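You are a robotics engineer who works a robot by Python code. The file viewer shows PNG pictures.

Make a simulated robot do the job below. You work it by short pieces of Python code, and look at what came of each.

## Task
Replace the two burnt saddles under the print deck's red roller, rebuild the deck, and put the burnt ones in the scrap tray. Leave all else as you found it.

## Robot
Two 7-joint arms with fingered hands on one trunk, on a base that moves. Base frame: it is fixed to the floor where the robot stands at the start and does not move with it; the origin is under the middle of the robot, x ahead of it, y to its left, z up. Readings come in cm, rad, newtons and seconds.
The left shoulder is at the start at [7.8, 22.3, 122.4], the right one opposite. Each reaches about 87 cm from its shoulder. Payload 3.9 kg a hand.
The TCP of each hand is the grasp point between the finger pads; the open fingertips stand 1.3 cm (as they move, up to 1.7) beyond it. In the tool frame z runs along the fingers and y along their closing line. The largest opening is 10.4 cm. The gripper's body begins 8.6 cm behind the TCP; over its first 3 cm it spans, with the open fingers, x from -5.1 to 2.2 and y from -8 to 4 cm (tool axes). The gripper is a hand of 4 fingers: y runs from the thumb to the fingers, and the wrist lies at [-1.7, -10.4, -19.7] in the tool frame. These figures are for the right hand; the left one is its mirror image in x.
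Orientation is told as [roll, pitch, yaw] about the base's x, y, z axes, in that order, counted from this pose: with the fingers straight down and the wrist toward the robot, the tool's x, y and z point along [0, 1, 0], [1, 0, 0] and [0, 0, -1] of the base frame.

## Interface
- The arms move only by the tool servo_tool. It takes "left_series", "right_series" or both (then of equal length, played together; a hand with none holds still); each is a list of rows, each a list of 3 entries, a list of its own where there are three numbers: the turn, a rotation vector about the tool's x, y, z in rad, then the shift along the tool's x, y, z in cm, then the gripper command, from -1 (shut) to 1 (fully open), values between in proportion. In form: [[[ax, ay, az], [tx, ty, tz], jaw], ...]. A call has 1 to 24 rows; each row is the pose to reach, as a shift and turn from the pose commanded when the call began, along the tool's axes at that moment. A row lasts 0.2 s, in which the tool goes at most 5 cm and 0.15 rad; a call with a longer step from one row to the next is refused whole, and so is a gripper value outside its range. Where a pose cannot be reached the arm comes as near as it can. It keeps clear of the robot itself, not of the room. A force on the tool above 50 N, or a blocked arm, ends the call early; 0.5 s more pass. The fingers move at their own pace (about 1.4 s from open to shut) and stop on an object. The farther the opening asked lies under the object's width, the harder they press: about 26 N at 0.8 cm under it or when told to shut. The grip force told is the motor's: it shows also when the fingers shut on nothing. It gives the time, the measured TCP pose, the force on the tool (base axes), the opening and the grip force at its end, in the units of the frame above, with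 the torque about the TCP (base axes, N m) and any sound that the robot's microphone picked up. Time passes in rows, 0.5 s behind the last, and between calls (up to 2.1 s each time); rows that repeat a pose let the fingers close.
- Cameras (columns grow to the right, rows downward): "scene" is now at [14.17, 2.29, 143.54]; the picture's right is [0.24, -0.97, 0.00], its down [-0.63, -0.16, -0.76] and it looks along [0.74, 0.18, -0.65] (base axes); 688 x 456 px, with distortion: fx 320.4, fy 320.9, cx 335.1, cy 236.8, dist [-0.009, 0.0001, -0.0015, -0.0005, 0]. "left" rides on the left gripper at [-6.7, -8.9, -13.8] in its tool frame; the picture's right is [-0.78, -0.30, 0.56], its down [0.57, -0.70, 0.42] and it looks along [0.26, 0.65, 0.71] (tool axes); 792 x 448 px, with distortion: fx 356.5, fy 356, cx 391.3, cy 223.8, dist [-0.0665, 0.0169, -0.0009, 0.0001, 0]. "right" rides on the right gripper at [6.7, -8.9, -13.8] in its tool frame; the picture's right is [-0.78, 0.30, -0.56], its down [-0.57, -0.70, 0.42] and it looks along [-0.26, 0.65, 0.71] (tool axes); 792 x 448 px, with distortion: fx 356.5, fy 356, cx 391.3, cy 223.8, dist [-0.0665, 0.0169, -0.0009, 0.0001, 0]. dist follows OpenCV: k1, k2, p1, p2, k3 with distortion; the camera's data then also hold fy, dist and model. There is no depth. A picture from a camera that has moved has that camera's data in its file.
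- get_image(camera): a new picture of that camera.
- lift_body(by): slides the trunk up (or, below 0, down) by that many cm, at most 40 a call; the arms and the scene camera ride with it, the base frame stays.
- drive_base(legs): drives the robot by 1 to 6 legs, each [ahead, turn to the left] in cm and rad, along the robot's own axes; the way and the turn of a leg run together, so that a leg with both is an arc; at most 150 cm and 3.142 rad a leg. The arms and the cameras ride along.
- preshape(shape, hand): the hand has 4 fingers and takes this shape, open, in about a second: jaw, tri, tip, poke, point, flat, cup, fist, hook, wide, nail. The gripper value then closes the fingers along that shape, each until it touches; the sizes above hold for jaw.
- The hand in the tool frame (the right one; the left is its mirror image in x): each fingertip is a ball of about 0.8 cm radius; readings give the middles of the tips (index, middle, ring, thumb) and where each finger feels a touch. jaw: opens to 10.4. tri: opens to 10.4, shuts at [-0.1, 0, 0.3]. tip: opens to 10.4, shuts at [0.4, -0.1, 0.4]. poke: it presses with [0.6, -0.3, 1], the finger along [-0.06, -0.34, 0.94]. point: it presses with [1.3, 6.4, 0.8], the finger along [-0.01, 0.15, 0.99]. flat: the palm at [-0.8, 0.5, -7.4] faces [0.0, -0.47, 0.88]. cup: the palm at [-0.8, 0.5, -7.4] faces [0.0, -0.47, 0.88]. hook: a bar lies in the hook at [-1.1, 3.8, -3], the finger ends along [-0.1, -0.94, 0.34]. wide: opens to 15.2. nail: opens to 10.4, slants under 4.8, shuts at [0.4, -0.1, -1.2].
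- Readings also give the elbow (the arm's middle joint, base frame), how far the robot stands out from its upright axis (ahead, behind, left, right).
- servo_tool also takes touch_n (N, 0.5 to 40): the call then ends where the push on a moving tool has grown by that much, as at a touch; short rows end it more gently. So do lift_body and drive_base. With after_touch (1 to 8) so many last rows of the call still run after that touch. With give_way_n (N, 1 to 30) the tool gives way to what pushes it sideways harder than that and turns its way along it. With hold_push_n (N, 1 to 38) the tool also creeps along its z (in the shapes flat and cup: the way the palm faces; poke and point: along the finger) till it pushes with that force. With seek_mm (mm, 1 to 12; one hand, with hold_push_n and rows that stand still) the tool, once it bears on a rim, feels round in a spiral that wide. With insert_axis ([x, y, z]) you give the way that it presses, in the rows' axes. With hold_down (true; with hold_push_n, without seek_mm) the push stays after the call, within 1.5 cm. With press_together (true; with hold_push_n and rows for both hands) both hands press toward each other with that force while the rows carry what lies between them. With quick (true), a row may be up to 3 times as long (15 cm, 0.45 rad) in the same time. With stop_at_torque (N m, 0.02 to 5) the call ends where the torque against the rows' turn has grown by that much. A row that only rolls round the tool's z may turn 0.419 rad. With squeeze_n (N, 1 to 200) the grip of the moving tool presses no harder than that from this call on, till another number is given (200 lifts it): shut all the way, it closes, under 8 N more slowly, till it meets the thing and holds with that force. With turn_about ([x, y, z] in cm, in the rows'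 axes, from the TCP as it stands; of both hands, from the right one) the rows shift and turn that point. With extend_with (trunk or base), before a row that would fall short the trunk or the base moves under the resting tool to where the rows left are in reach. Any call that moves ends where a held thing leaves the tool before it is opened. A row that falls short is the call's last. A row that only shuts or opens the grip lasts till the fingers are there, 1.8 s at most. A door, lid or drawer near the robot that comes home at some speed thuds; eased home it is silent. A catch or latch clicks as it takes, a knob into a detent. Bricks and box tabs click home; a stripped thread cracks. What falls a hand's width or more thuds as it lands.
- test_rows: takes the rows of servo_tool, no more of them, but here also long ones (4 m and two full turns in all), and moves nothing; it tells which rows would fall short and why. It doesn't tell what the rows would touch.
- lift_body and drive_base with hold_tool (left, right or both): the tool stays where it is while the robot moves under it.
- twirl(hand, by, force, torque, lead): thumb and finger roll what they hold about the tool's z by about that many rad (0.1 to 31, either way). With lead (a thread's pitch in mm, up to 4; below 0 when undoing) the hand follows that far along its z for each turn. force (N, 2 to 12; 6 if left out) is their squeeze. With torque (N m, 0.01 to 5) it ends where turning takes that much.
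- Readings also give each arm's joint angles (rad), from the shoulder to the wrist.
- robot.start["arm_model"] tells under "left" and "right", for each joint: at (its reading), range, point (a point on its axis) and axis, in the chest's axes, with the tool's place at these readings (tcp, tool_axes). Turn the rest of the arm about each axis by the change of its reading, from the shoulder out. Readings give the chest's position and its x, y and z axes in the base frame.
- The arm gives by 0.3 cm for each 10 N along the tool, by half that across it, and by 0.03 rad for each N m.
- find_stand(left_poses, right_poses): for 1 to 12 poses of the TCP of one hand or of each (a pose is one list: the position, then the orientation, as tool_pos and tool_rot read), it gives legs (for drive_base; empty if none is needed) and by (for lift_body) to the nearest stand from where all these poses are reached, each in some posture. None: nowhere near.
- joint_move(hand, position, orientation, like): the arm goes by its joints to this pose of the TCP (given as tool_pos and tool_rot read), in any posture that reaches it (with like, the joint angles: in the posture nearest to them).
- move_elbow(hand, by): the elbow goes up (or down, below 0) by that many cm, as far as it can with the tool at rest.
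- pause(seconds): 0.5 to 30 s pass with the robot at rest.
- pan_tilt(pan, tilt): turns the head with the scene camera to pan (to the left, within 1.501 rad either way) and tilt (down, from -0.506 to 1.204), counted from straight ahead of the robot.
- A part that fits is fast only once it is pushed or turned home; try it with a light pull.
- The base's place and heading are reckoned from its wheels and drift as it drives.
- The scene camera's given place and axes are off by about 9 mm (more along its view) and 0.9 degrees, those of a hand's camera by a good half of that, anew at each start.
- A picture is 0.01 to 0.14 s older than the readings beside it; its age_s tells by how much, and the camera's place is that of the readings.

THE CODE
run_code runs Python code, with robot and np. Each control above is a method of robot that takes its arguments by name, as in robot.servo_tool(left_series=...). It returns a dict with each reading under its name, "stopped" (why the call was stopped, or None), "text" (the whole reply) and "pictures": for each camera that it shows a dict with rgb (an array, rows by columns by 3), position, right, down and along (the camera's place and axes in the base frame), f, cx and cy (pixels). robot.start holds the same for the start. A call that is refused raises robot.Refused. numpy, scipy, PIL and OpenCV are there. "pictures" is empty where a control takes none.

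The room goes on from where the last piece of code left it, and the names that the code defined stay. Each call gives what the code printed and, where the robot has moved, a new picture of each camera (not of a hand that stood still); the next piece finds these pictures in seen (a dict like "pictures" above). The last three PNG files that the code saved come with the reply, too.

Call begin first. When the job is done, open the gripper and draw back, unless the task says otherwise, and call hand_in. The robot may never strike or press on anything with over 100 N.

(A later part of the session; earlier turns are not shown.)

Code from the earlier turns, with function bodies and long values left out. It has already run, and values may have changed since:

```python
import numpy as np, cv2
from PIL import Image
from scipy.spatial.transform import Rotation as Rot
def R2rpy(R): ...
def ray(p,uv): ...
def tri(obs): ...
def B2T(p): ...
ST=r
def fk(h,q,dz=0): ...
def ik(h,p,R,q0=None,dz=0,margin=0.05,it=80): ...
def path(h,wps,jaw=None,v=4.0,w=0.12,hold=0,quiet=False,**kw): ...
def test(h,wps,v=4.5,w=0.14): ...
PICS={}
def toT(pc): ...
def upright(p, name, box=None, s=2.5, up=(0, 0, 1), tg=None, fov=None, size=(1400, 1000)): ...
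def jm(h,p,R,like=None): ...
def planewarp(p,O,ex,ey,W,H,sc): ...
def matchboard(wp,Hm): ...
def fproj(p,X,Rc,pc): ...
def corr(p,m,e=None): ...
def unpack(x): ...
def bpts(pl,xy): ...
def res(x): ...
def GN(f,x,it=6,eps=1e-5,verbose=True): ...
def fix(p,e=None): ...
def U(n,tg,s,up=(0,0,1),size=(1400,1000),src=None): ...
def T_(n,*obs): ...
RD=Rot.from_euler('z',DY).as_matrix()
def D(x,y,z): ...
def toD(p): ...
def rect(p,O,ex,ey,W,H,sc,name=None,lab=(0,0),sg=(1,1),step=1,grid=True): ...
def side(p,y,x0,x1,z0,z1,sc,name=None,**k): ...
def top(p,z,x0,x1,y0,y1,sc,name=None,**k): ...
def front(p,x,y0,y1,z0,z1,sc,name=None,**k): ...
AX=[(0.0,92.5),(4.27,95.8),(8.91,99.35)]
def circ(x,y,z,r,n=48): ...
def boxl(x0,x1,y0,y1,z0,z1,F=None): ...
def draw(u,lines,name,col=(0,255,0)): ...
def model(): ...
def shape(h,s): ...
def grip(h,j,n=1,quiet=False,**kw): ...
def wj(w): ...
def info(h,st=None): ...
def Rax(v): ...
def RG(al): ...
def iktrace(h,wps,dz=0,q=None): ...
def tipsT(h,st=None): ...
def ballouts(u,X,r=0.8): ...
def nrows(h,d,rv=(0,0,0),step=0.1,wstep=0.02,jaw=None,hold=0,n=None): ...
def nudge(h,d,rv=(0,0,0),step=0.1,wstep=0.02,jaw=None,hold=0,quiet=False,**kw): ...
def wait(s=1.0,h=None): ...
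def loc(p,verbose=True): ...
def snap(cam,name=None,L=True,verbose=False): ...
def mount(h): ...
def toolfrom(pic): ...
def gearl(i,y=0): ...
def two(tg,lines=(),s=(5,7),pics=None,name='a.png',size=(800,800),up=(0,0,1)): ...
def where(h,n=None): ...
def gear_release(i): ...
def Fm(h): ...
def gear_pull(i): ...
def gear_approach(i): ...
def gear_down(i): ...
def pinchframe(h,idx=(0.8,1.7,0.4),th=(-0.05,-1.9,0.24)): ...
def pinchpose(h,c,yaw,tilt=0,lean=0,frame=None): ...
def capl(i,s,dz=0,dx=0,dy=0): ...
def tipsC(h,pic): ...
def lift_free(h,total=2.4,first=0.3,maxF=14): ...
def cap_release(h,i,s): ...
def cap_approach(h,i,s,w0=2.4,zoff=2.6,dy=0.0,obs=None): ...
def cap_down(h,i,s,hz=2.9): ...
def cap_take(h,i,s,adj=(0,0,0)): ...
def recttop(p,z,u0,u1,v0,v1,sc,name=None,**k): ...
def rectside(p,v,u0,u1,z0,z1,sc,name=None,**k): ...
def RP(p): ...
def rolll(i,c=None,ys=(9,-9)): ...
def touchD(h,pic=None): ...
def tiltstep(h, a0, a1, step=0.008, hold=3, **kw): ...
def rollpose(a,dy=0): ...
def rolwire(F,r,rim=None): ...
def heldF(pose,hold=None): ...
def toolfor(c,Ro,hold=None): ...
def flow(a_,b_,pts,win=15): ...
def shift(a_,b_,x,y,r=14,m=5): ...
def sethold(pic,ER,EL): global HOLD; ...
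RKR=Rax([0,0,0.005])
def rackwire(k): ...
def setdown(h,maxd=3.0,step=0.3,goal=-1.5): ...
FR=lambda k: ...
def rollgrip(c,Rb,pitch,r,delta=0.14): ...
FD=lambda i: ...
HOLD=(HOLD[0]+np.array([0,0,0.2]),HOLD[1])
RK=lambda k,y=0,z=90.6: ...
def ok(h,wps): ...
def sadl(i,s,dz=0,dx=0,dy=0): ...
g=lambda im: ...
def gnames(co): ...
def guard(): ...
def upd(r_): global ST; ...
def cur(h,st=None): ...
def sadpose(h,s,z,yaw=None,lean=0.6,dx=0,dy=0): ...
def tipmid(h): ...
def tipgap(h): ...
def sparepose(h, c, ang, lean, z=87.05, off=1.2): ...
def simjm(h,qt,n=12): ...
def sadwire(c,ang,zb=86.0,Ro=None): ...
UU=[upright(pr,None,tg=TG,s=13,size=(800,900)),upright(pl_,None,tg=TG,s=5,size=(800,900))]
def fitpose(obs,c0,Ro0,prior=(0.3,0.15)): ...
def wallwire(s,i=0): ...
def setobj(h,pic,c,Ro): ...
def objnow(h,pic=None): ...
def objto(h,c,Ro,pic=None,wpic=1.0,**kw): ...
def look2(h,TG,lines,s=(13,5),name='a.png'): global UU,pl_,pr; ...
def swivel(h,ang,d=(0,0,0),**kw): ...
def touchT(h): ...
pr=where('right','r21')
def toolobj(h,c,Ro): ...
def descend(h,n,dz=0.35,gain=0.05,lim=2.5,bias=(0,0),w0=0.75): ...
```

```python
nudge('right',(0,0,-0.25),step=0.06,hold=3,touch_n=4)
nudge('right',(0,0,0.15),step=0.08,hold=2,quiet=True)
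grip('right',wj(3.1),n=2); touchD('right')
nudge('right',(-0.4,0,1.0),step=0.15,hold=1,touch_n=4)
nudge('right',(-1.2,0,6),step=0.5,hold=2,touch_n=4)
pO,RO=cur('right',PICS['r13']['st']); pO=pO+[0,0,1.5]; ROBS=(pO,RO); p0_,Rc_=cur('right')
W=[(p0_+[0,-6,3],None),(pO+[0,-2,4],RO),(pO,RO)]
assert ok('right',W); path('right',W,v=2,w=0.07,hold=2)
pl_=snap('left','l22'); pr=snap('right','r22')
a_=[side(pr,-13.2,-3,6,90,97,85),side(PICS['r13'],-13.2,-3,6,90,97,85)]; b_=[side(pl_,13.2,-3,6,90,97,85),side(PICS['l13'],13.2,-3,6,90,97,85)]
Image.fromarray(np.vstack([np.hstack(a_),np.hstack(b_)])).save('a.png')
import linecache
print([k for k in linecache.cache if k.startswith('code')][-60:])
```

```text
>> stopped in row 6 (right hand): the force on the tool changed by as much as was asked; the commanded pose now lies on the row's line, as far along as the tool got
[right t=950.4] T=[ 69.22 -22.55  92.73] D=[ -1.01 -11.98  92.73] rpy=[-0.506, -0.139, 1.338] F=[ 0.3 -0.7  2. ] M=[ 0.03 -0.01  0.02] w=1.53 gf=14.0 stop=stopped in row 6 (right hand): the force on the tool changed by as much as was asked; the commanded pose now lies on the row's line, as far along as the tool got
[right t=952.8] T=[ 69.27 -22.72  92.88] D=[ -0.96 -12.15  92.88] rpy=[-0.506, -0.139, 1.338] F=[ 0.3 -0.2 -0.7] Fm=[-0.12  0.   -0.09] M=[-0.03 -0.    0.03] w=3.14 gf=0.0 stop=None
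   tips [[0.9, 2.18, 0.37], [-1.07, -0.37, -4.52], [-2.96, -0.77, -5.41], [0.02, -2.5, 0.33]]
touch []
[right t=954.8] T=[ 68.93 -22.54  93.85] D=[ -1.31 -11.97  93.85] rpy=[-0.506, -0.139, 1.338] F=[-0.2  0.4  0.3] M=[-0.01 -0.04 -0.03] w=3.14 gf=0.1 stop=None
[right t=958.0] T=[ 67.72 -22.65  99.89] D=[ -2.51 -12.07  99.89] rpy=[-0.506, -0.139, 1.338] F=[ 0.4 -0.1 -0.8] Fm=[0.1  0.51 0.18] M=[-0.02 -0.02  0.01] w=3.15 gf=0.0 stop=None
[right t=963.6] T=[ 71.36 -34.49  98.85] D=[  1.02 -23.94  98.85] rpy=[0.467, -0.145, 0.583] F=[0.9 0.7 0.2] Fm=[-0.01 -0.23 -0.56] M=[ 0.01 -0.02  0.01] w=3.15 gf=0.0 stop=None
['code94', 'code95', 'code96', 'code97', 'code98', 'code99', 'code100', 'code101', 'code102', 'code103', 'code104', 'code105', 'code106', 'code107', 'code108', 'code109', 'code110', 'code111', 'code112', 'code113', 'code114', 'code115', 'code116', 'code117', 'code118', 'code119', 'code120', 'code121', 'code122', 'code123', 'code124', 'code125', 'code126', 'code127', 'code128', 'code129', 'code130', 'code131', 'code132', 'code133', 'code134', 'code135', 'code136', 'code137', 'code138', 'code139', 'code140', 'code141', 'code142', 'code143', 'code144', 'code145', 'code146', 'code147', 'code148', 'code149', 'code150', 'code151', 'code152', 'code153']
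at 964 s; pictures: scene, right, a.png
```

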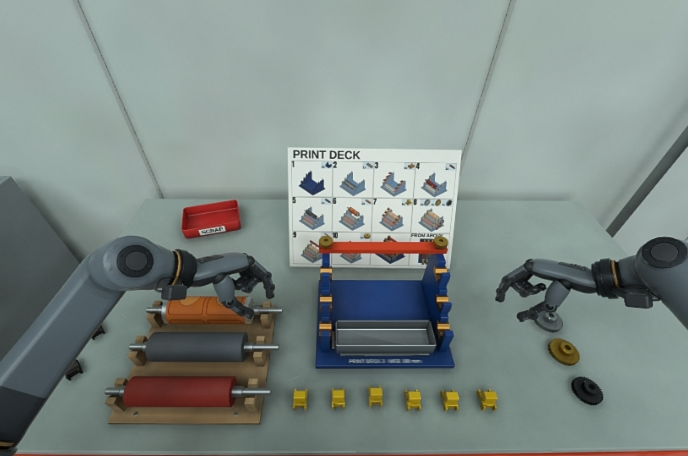

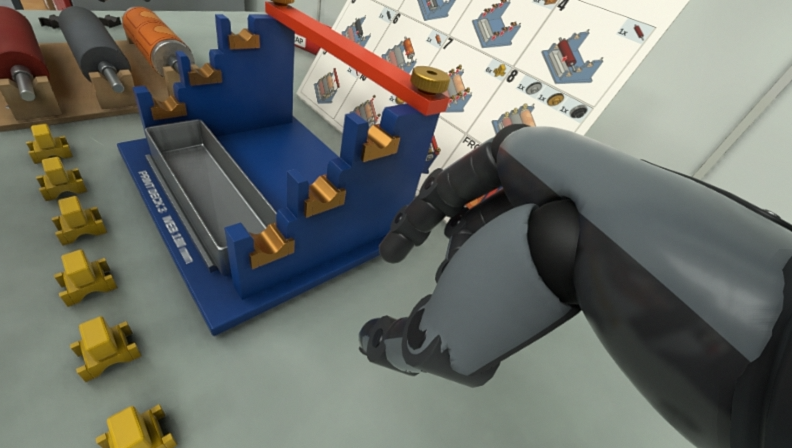

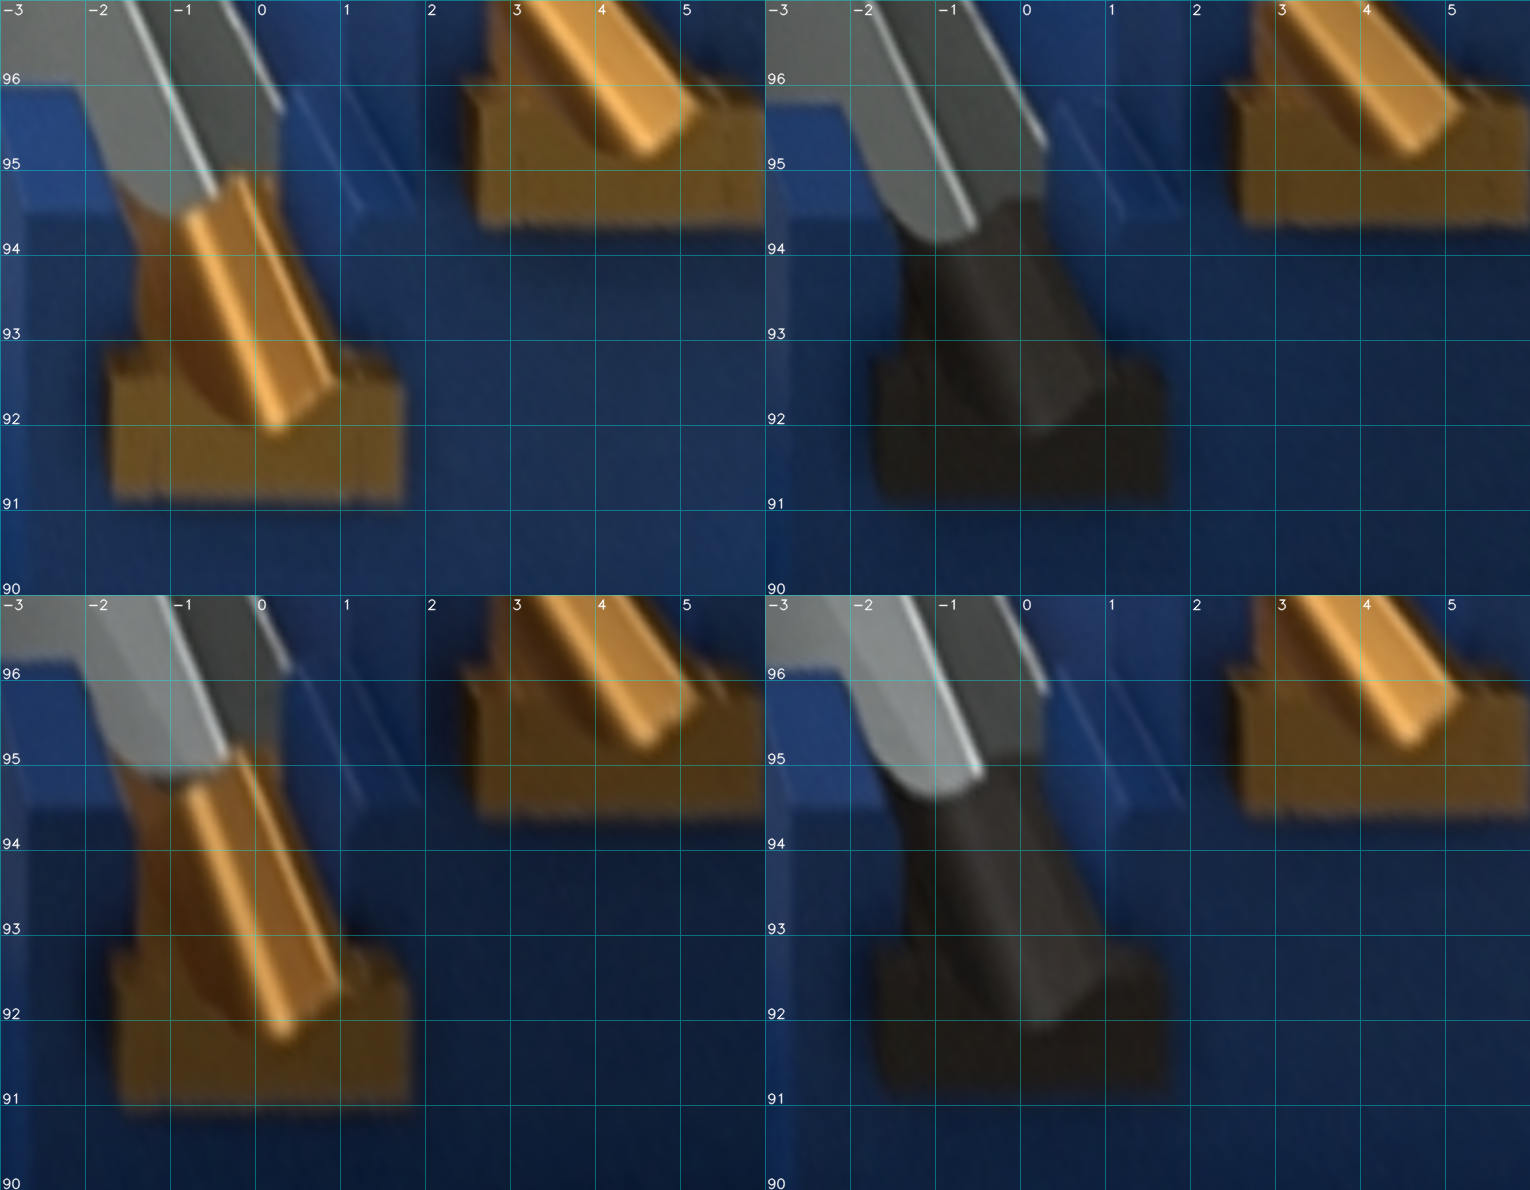

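```python
upd(robot.lift_body(by=8)); print(ST['chest position']); info('left'); info('right')
p0_,Rc_=cur('left'); W=[(p0_+[0,3,5],None)]
assert ok('left',W); path('left',W,v=2,hold=1)
stR=PICS['d_lies']['st']; pr0,Rr0=cur('left',stR); qR=np.array(stR['left_joint angles'])
pt=np.array([62,24,106.]); qt,e1,e2=ik('left',pt,Rr0,q0=qR); print(qt.round(2),e1,e2,ST['left_joint angles'])
simjm('left',qt)
test('left',[(pt,Rr0),(pr0,Rr0),(pr0+Rr0[:,2]*5,Rr0)])
```

```text
[21.27, 6.05, 137.06]
[left t=965.1] T=[ 70.85  13.79 108.47] D=[  0.93  24.34 108.47] rpy=[-0.435, -0.113, -0.57] F=[-0.1  0.7 -0.3] M=[0.   0.01 0.  ] w=3.18 gf=0.1 stop=None
[right t=965.1] T=[ 71.62 -34.49 106.85] D=[  1.29 -23.94 106.85] rpy=[0.467, -0.147, 0.583] F=[-0.9  0.4 -0.3] M=[ 0.02  0.   -0.04] w=3.15 gf=0.1 stop=None
[left t=966.1] T=[ 70.97  16.78 113.3 ] D=[  1.07  27.33 113.3 ] rpy=[-0.435, -0.115, -0.57] F=[0.6 0.6 0.1] M=[ 0.03 -0.02 -0.02] w=3.18 gf=0.1 stop=None
[-0.8   2.52 -0.03  2.46 -0.26 -0.74  2.6 ] 0.5935244290972899 0.009215246971417016 [0.134, 0.806, -0.017, 1.855, -1.7, 1.239, 2.958]
0.0 [ 71.  17. 114.] low 111.5 vmax 38.0 vmin 11.0 elbow [ 36.  43. 118.]
0.09 [ 71.  18. 115.] low 112.4 vmax 39.0 vmin 13.0 elbow [ 33.  46. 121.]
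0.18 [ 70.  19. 116.] low 113.3 vmax 40.0 vmin 14.0 elbow [ 31.  48. 124.]
0.27 [ 70.  20. 117.] low 114.1 vmax 41.0 vmin 15.0 elbow [ 30.  50. 128.]
0.36 [ 69.  20. 118.] low 114.7 vmax 40.0 vmin 15.0 elbow [ 29.  51. 133.]
0.45 [ 69.  20. 118.] low 114.8 vmax 40.0 vmin 15.0 elbow [ 29.  51. 137.]
0.55 [ 69.  19. 118.] low 114.3 vmax 39.0 vmin 15.0 elbow [ 30.  51. 141.]
0.64 [ 68.  19. 116.] low 113.2 vmax 37.0 vmin 15.0 elbow [ 31.  50. 145.]
0.73 [ 68.  20. 114.] low 111.3 vmax 36.0 vmin 16.0 elbow [ 33.  49. 148.]
0.82 [ 67.  21. 112.] low 108.9 vmax 35.0 vmin 15.0 elbow [ 36.  47. 151.]
0.91 [ 65.  22. 109.] low 106.2 vmax 33.0 vmin 15.0 elbow [ 39.  44. 153.]
1.0 [ 62.  24. 106.] low 103.6 vmax 32.0 vmin 14.0 elbow [ 42.  41. 154.]
every row is in reach
left fingertips at the last pose, as now bent (base frame): [[50.8, 41.4, 89.9], [47.3, 42.4, 94.6], [46.3, 44.1, 95.4], [46.1, 40.9, 89.5]]
at 966 s; pictures: scene, right, left
```

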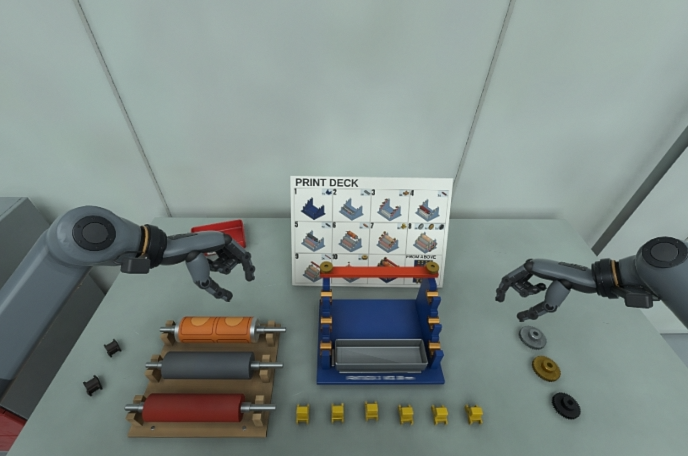

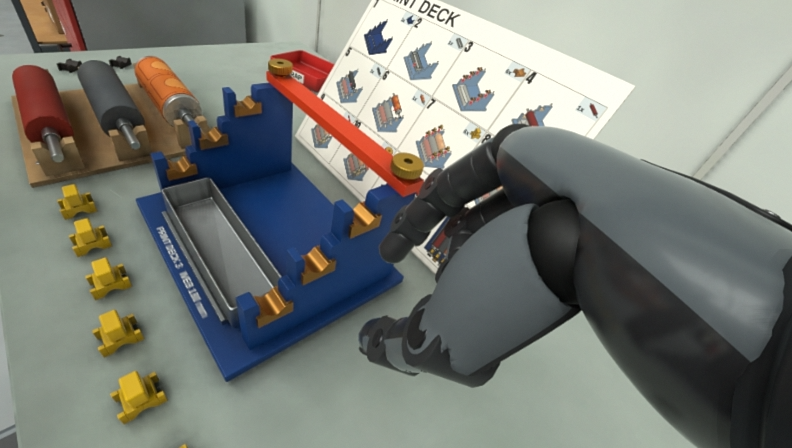

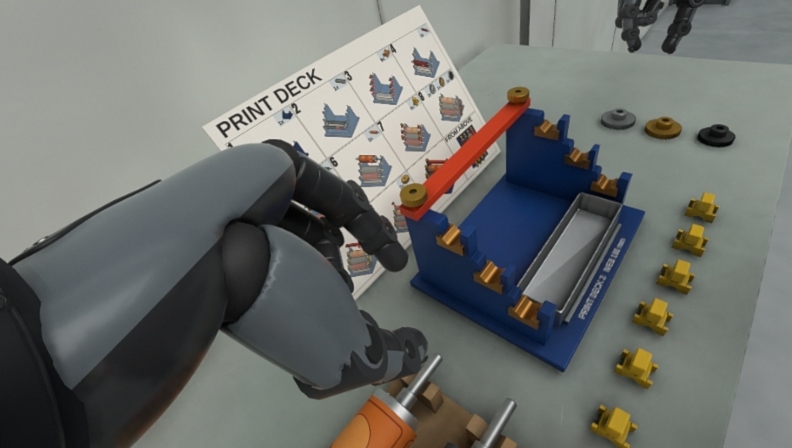

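```python
shape('left','jaw'); grip('left',wj(5.8),n=2,quiet=True)
pt=np.array([70,24,105.]); qt=qR.copy()
for s_ in np.linspace(0,1,8): qt,e1,e2=ik('left',pr0+(pt-pr0)*s_,Rr0,q0=qt)
print(qt.round(2),e1,fk('left',qt)[2][3]); simjm('left',qt,6)
jm('left',pt,Rr0,like=qt)
pG,RGp=rollgrip(np.array([58.35,26.5,90.6]),RKR,-0.12,2.4,delta=0.15); print(pG,R2rpy(RGp))
W=[(np.array([62,26.5,98.5]),RGp),(pG-RGp[:,2]*4.5,RGp)]
test('left',W+[(pG,RGp)])
```

```text
left jaw [[-1.17, 5.57, 0.47], [1.15, 5.15, 0.38], [3.41, 5.1, 0.24], [-0.01, -5.9, 0.07]] 9.92
[ 0.47  1.55 -1.14  2.38  0.16 -0.92  1.58] 0.00027195753684278266 [ 36.56  50.56 135.72]
0.0 [ 71.  17. 114.] low 111.6 vmax 38.0 vmin 11.0 elbow [ 36.  43. 118.]
0.2 [ 71.   8. 121.] low 116.5 vmax 33.0 vmin 3.0 elbow [ 37.  45. 121.]
0.4 [ 71.   4. 125.] low 119.9 vmax 30.0 vmin -0.0 elbow [ 38.  47. 124.]
0.6 [ 74.   5. 124.] low 118.7 vmax 29.0 vmin 2.0 elbow [ 38.  49. 128.]
0.8 [ 76.  12. 116.] low 111.6 vmax 30.0 vmin 9.0 elbow [ 38.  50. 132.]
1.0 [ 70.  24. 105.] low 103.0 vmax 32.0 vmin 14.0 elbow [ 37.  51. 136.]
[left t=971.5] T=[ 69.94  24.04 104.92] D=[  0.1   34.6  104.92] rpy=[0.001, -0.116, 0.007] F=[-0.2  0.4  0. ] M=[ 0.    0.01 -0.01] w=5.75 gf=0.0 stop=None
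[0.421, 1.531, -1.089, 2.368, 0.157, -0.913, 1.555]
[58.36 26.5  90.48] [-0.   -0.12  0.  ]
every row is in reach
left fingertips at the last pose, as now bent (base frame): [[52.6, 41.7, 90.6], [52.1, 43.7, 90.6], [51.3, 45.8, 90.9], [45.2, 40.5, 89.8]]
at 971 s; pictures: scene, left
```

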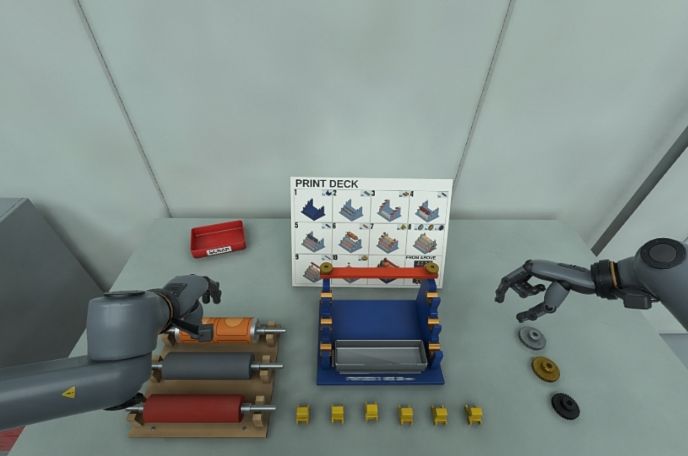

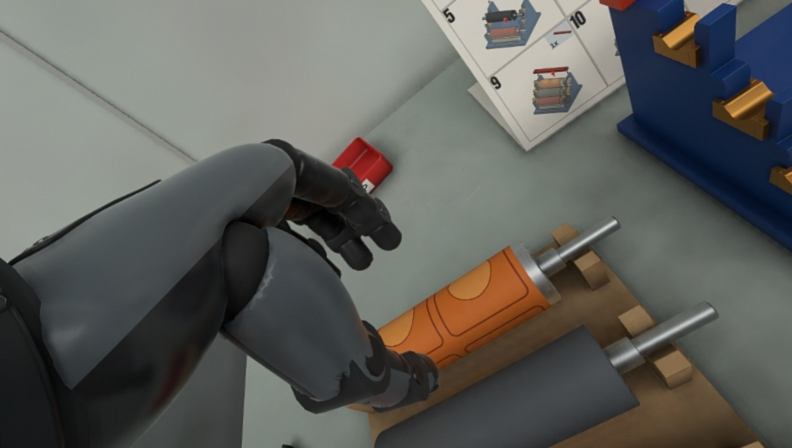

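```python
H_RED=HOLD
path('left',W,v=1.5,w=0.06,hold=2); print(ST['left_joint angles'],B2T(ST['left_elbow']))
pl_=where('left','d_above')
e=RD.T@(pG-(0.5*toolfrom(pl_)[0]+0.5*cur('left')[0])); zt=RD.T@RGp[:,2]; print(e)
nudge('left',e-zt*1.0,step=0.35,touch_n=3,quiet=True); assert not ST['stopped']
nudge('left',zt*1.0,step=0.1,touch_n=3,hold=2); touchD('left')
pl_=where('left','d_pre')
u=upright(pl_,None,tg=RK(0,-7,90.6),s=2.2,size=(1400,900)); draw(u,rolwire(FR(0),2.4),'a.png')
print('hold before',H_RED[0], 'roller centre in tool now',(toolfrom(pl_)[1].T@(RK(0,0.2)-toolfrom(pl_)[0])))
```

```text
[left t=974.5] T=[57.8  26.57 94.95] D=[-12.01  37.23  94.95] rpy=[0.003, -0.116, 0.005] F=[-0.1  0.  -0.4] Fm=[-0.11  0.24  0.27] M=[0.01 0.03 0.  ] w=5.75 gf=0.0 stop=None
[0.012, 1.58, -1.176, 2.323, -0.496, -0.819, 1.937] [ 30.3   51.26 134.38]
   cam D=[-12.01  37.19  95.02] rpy=[0.002, -0.116, 0.005]
[ 0.56 -0.05 -4.5 ]
[left t=979.6] T=[58.4  26.35 90.54] D=[-11.42  37.01  90.54] rpy=[0.002, -0.116, 0.005] F=[0.1 0.3 0. ] Fm=[0.44 0.22 0.26] M=[-0.04 -0.01  0.04] w=5.75 gf=0.0 stop=None
touch []
   cam D=[-11.25  37.08  90.65] rpy=[0.002, -0.116, 0.006]
hold before [ 0.18 -0.05 -0.39] roller centre in tool now [ 0.23 -0.21  0.02]
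at 980 s; pictures: scene, left, a.png
```

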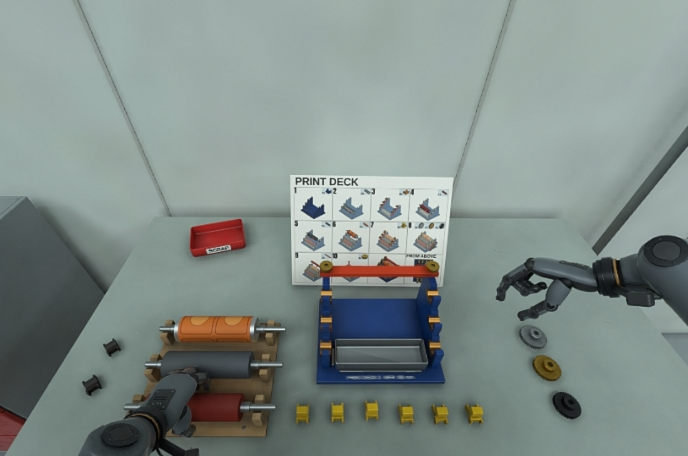

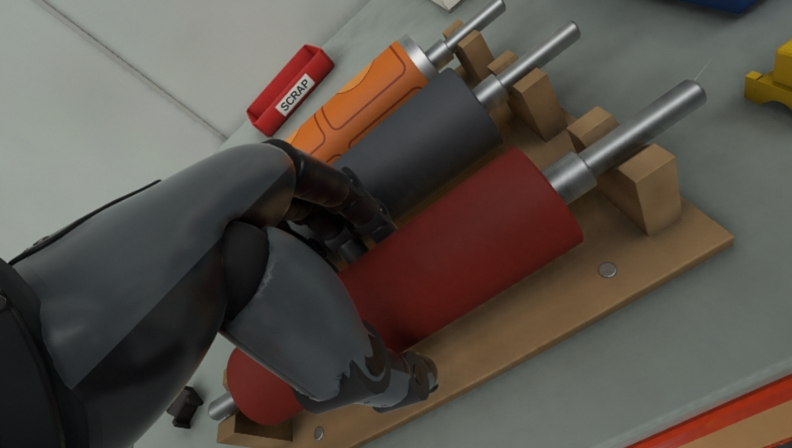

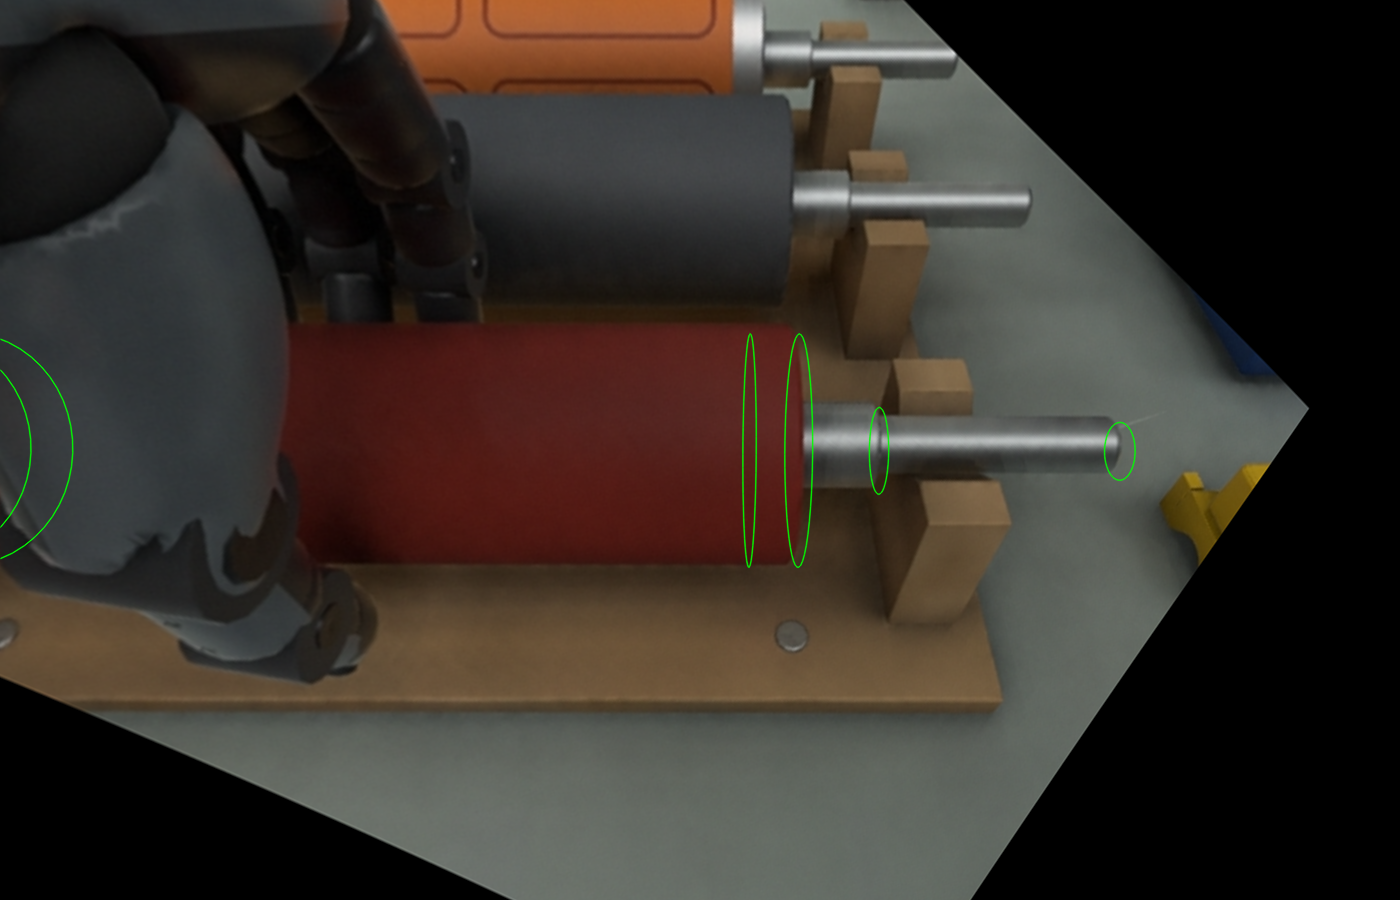

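```python
nudge('left',(-0.1,0.03,-0.12),step=0.07,hold=2,touch_n=3,quiet=True)
grip('left',-1,n=8,squeeze_n=200); touchT('left')
pl_=where('left','d_grip2'); pc,Rc=toolfrom(pl_); print(pc,cur('left')[0])
sethold(pl_,RK(0,0.2-15.75)+[0.0,0,0.1],RK(0,0.2+13.35)+[0,0,0.1]); print(HOLD[0])
for k in range(3): nudge('left',(0,0,0.4),step=0.1,hold=2)
nudge('left',(0,0,3),step=0.3,hold=3,touch_n=6); print(ST['left_fingertips'])
pl_=where('left','d_air2')
u=upright(pl_,None,tg=RK(0,-5,94.6),s=1.6,size=(1400,800)); draw(u,rolwire(heldF(toolfrom(pl_)),2.4),'a.png');
```

```text
[left t=983.0] T=[58.46 26.4  90.29] D=[-11.35  37.06  90.29] rpy=[0.002, -0.114, 0.003] F=[ 0.8 -0.3  0.4] Fm=[ 1.26 -0.48 -0.05] M=[ 0.04 -0.   -0.03] w=3.97 gf=26.4 stop=None
   tips [[-0.86, 2.93, 0.45], [1.04, 3.03, 0.45], [3.23, 3.09, -0.02], [0.0, -2.82, 0.34]]
touchT [[61.0, 25.51, 90.28], [61.04, 27.51, 90.41], [60.94, 29.59, 90.63], [56.08, 26.41, 89.89]]
   cam D=[-11.34  37.04  90.33] rpy=[0.003, -0.115, 0.002]
[58.47 26.38 90.33] [58.46 26.4  90.29]
[ 0.22 -0.08 -0.38]
[left t=984.3] T=[58.41 26.49 90.59] D=[-11.41  37.15  90.59] rpy=[0.002, -0.115, 0.005] F=[-0.1  0.1 -7.4] Fm=[ 0.61 -0.04 -7.16] M=[ 0.02 -0.01 -0.08] w=3.88 gf=26.3 stop=None
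[left t=985.6] T=[58.38 26.48 90.77] D=[-11.43  37.14  90.77] rpy=[-0.0, -0.115, 0.005] F=[-0.2  0.1 -9.1] Fm=[-0.08  0.22 -9.31] M=[-0.   -0.01  0.01] w=3.9 gf=26.3 stop=None
[left t=987.1] T=[58.39 26.54 91.73] D=[-11.43  37.2   91.73] rpy=[0.002, -0.115, 0.005] F=[-0.7  0.1 -9.3] Fm=[ 0.28 -0.05 -9.27] M=[ 0.   -0.03 -0.01] w=3.86 gf=25.9 stop=None
[left t=989.9] T=[58.32 26.65 94.7 ] D=[-11.5   37.31  94.7 ] rpy=[-0.0, -0.115, 0.005] F=[  0.8   0.2 -10. ] Fm=[ 0.28  0.13 -9.5 ] M=[-0.02  0.01 -0.02] w=3.86 gf=25.8 stop=None
[[-0.86, 2.93, 0.45], [1.06, 2.89, 0.48], [3.2, 3.01, 0.03], [-0.06, -3.04, 0.26]]
   cam D=[-11.46  37.15  94.62] rpy=[0.001, -0.115, 0.006]
at 990 s; pictures: scene, left, a.png
```

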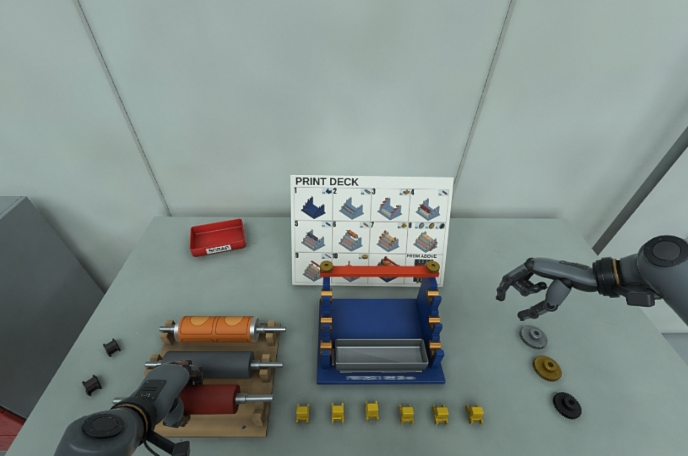

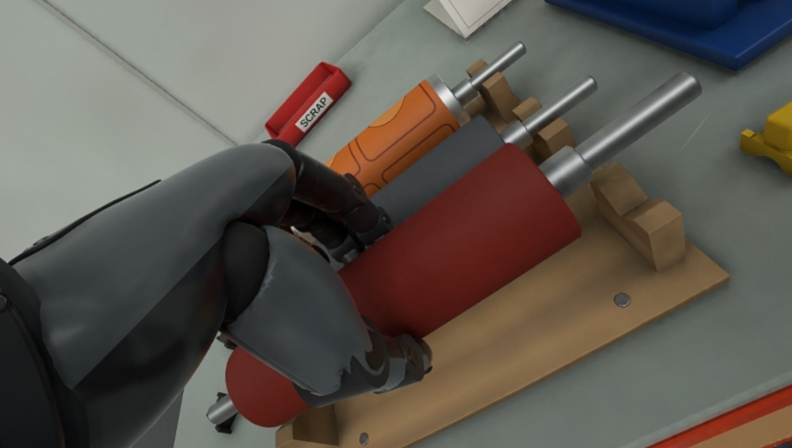

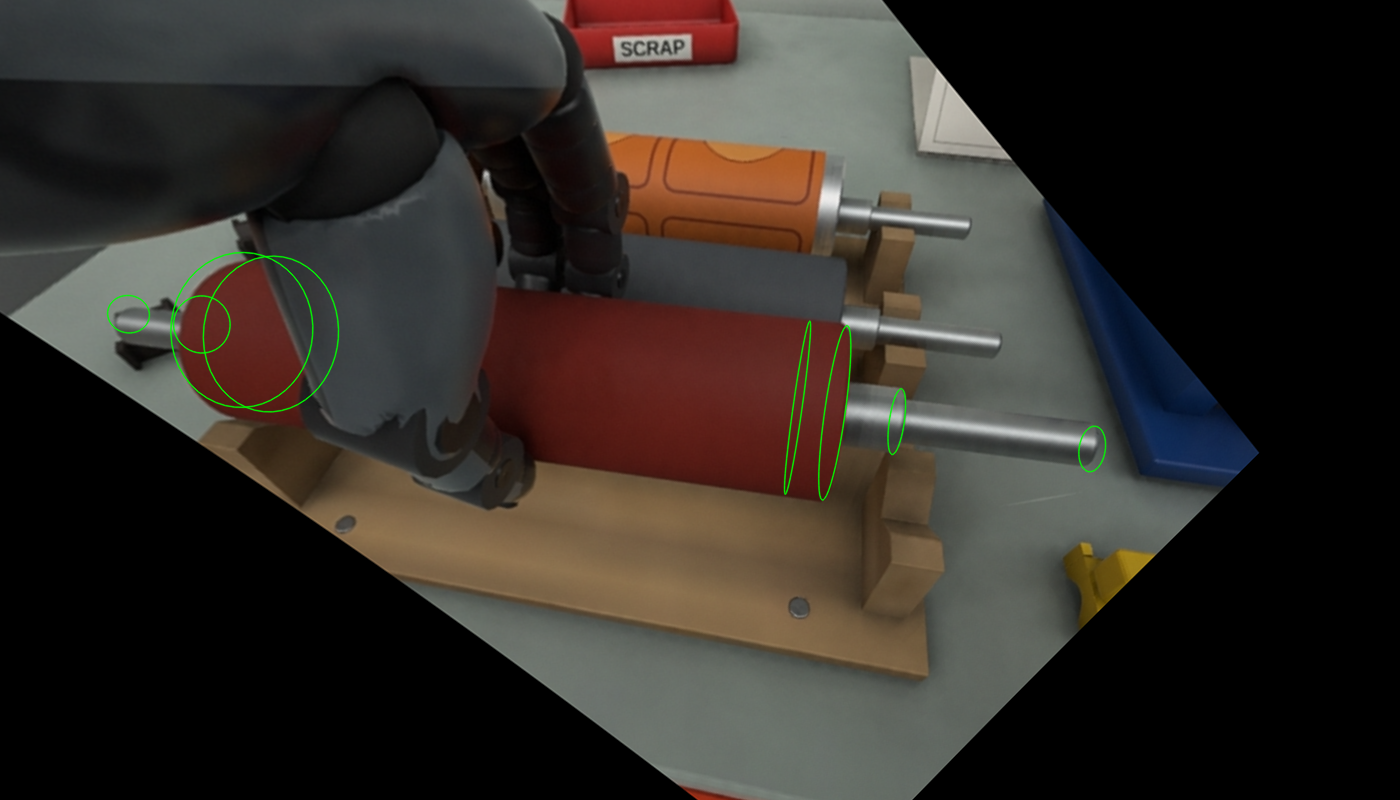

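```python
Rq=RKR; Rd=RD@Rax([0,0.115,0])
W=[toolfor(RK(0,0,96),Rq),toolfor((60,14,97),Rq),toolfor((62,-8,98),Rd),toolfor(D(-1,0,98),Rd),toolfor(D(0,0,96),Rd)]
assert ok('left',W+[toolfor(D(0,0,92.5),Rd)])
path('left',W,v=2.2,w=0.04,hold=2); print(ST['left_fingertips'],B2T(ST['left_elbow']),ST['left_joint angles'])
def rolview(i,r,zc=None,sr=(7,9),name='a.png'):
    global pl_,pr,UU
    pl_=where('left'); pr=snap('right'); F_=heldF(toolfrom(pl_)); x,z=AX[i]; zc=zc or z+1.5
    print('ends',toD(F_(0,-15.75,0)),toD(F_(0,13.35,0)),pr.get('loc'))
    UU=[upright(pr,None,tg=D(x,-12,zc),s=sr[0],size=(800,600)),upright(pl_,None,tg=D(x,-12,zc),s=3,size=(800,600)),upright(pr,None,tg=D(x,12,zc),s=sr[1],size=(800,600)),upright(pl_,None,tg=D(x,12,zc),s=5,size=(800,600))]
    L=rolwire(F_,r)[2:]
    I_=[draw(u,L,name) for u in UU]; Image.fromarray(np.vstack([np.hstack(I_[:2]),np.hstack(I_[2:])])).save(name)
rolview(0,2.4,94.5)
```

```text
[left t=996.1] T=[ 70.25 -10.87  95.78] D=[ 0.12 -0.31 95.78] rpy=[0.004, -0.005, 0.006] F=[-1.1  1.8 -9.5] Fm=[-0.03 -0.27 -9.74] M=[-0.02  0.01 -0.03] w=3.8 gf=25.8 stop=None
[[-0.86, 2.93, 0.45], [1.06, 2.89, 0.48], [3.2, 3.01, 0.03], [-0.06, -3.04, 0.26]] [ 47.5   23.19 114.17] [0.625, 0.201, -1.269, 1.618, -0.007, -1.48, 1.45]
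   cam* D=[ 0.14 -0.24 95.8 ] rpy=[0.003, -0.006, 0.007]
ends [  0.07 -15.78  96.17] [ 0.04 13.32 96.19] True
at 996 s; pictures: scene, left, a.png
```

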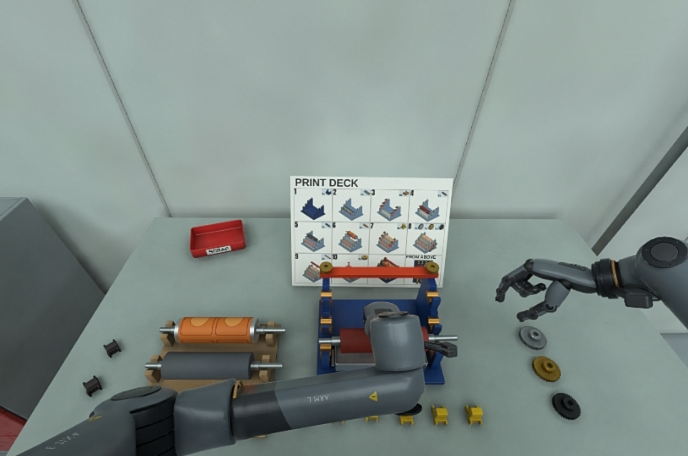

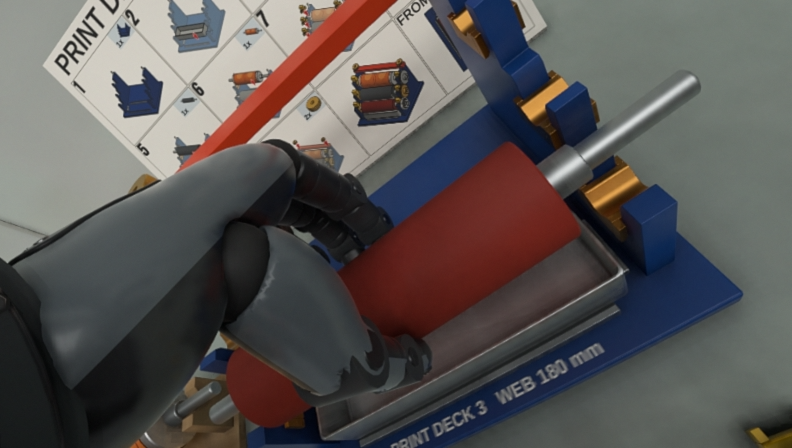

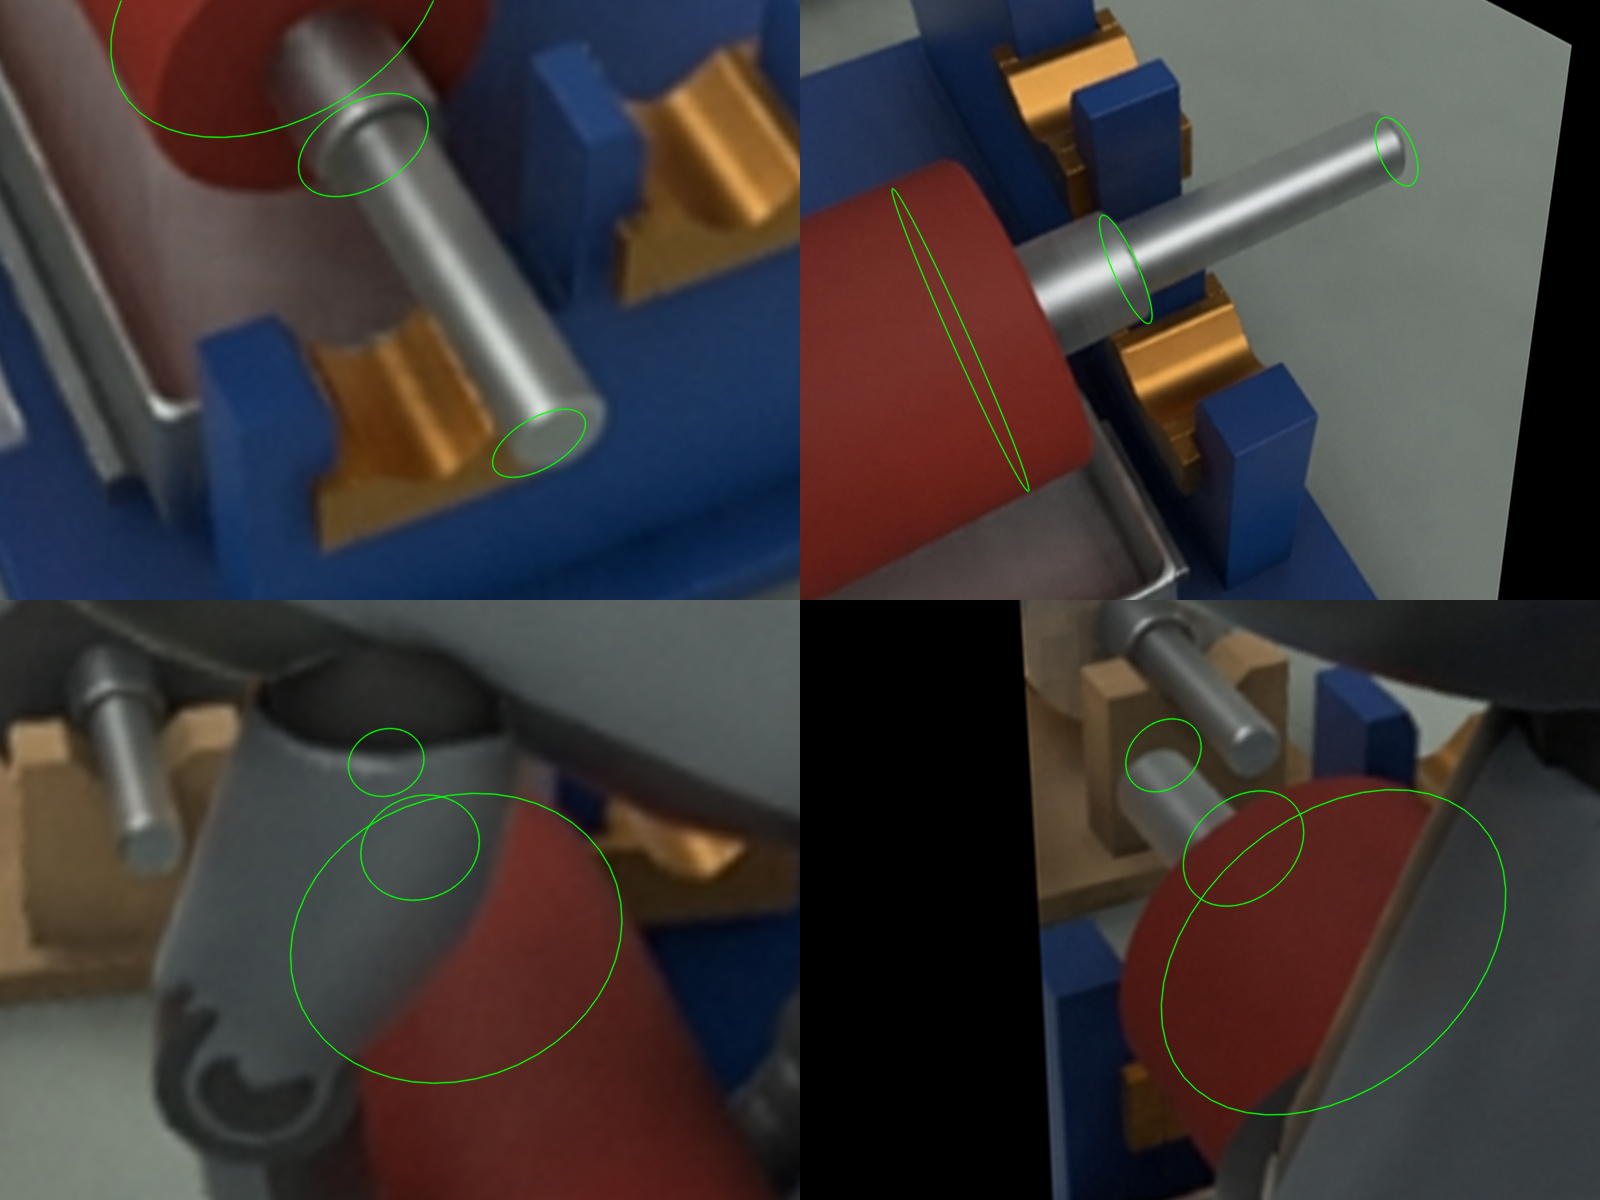

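```python
def refit(oR,oL):
    E1,e_=tri(oR); o_,d_=ray(*oL); ts=np.linspace(10,45,3501); k=np.argmin(np.abs(np.linalg.norm(o_+ts[:,None]*d_-E1,axis=1)-29.1)+(ts<15)*9); E2=o_+ts[k]*d_
    print(toD(E1),e_,toD(E2)); return E1,E2
E1,E2=refit([(UU[0],(556,430)),(UU[1],(590,146))],(UU[3],(354,182)))
print(toD(tri([(UU[0],(380,137)),(UU[1],(322,268))])[0]))
sethold(pl_,E1,E2); print(HOLD[0])
def rolto(c,Ro=None,pic=None,**kw):
    pc,Rc=toolfrom(pic); Rn=Rc@HOLD[1]; yv=Rn[:,1]; yt=(RD if Ro is None else Ro)[:,1]
    ax=np.cross(yv,yt); Rv=Rax(ax/np.linalg.norm(ax)*np.arcsin(np.linalg.norm(ax))); Rg=Rv@Rc
    pg=np.array(c,float)-Rg@HOLD[0]
    return nudge('left',RD.T@(pg-pc),rv=RD.T@Rot.from_matrix(Rv).as_rotvec(),**kw)
rolto(D(0.03,0.0,94.8),None,pl_,step=0.25,wstep=0.006,hold=1,touch_n=5)
assert not ST['stopped']
nudge('left',(0,0,-1.4),step=0.2,hold=3,touch_n=4)
rolview(0,2.4,93.5)
```

```text
[  0.27 -15.69  96.21] [5.1, 3.6] [-0.1  13.4  95.76]
[  0.25 -10.7   96.13]
[ 0.25 -0.07 -0.17]
[left t=997.5] T=[ 70.19 -11.05  94.68] D=[ 0.06 -0.49 94.68] rpy=[0.013, -0.003, -0.007] F=[-0.2 -0.4 -8.3] M=[-0.02 -0.   -0.03] w=3.8 gf=26.5 stop=None
[left t=999.7] T=[ 70.23 -11.    93.2 ] D=[ 0.09 -0.44 93.2 ] rpy=[0.013, -0.002, -0.007] F=[ 0.5 -0.3 -8.9] Fm=[ 0.11 -0.35 -9.38] M=[-0.03  0.01 -0.04] w=3.8 gf=26.1 stop=None
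   cam* D=[ 0.06 -0.34 93.19] rpy=[0.013, -0.002, -0.008]
ends [ -0.05 -15.84  93.45] [ 0.02 13.26 93.28] True
at 1000 s; pictures: scene, left, a.png
```

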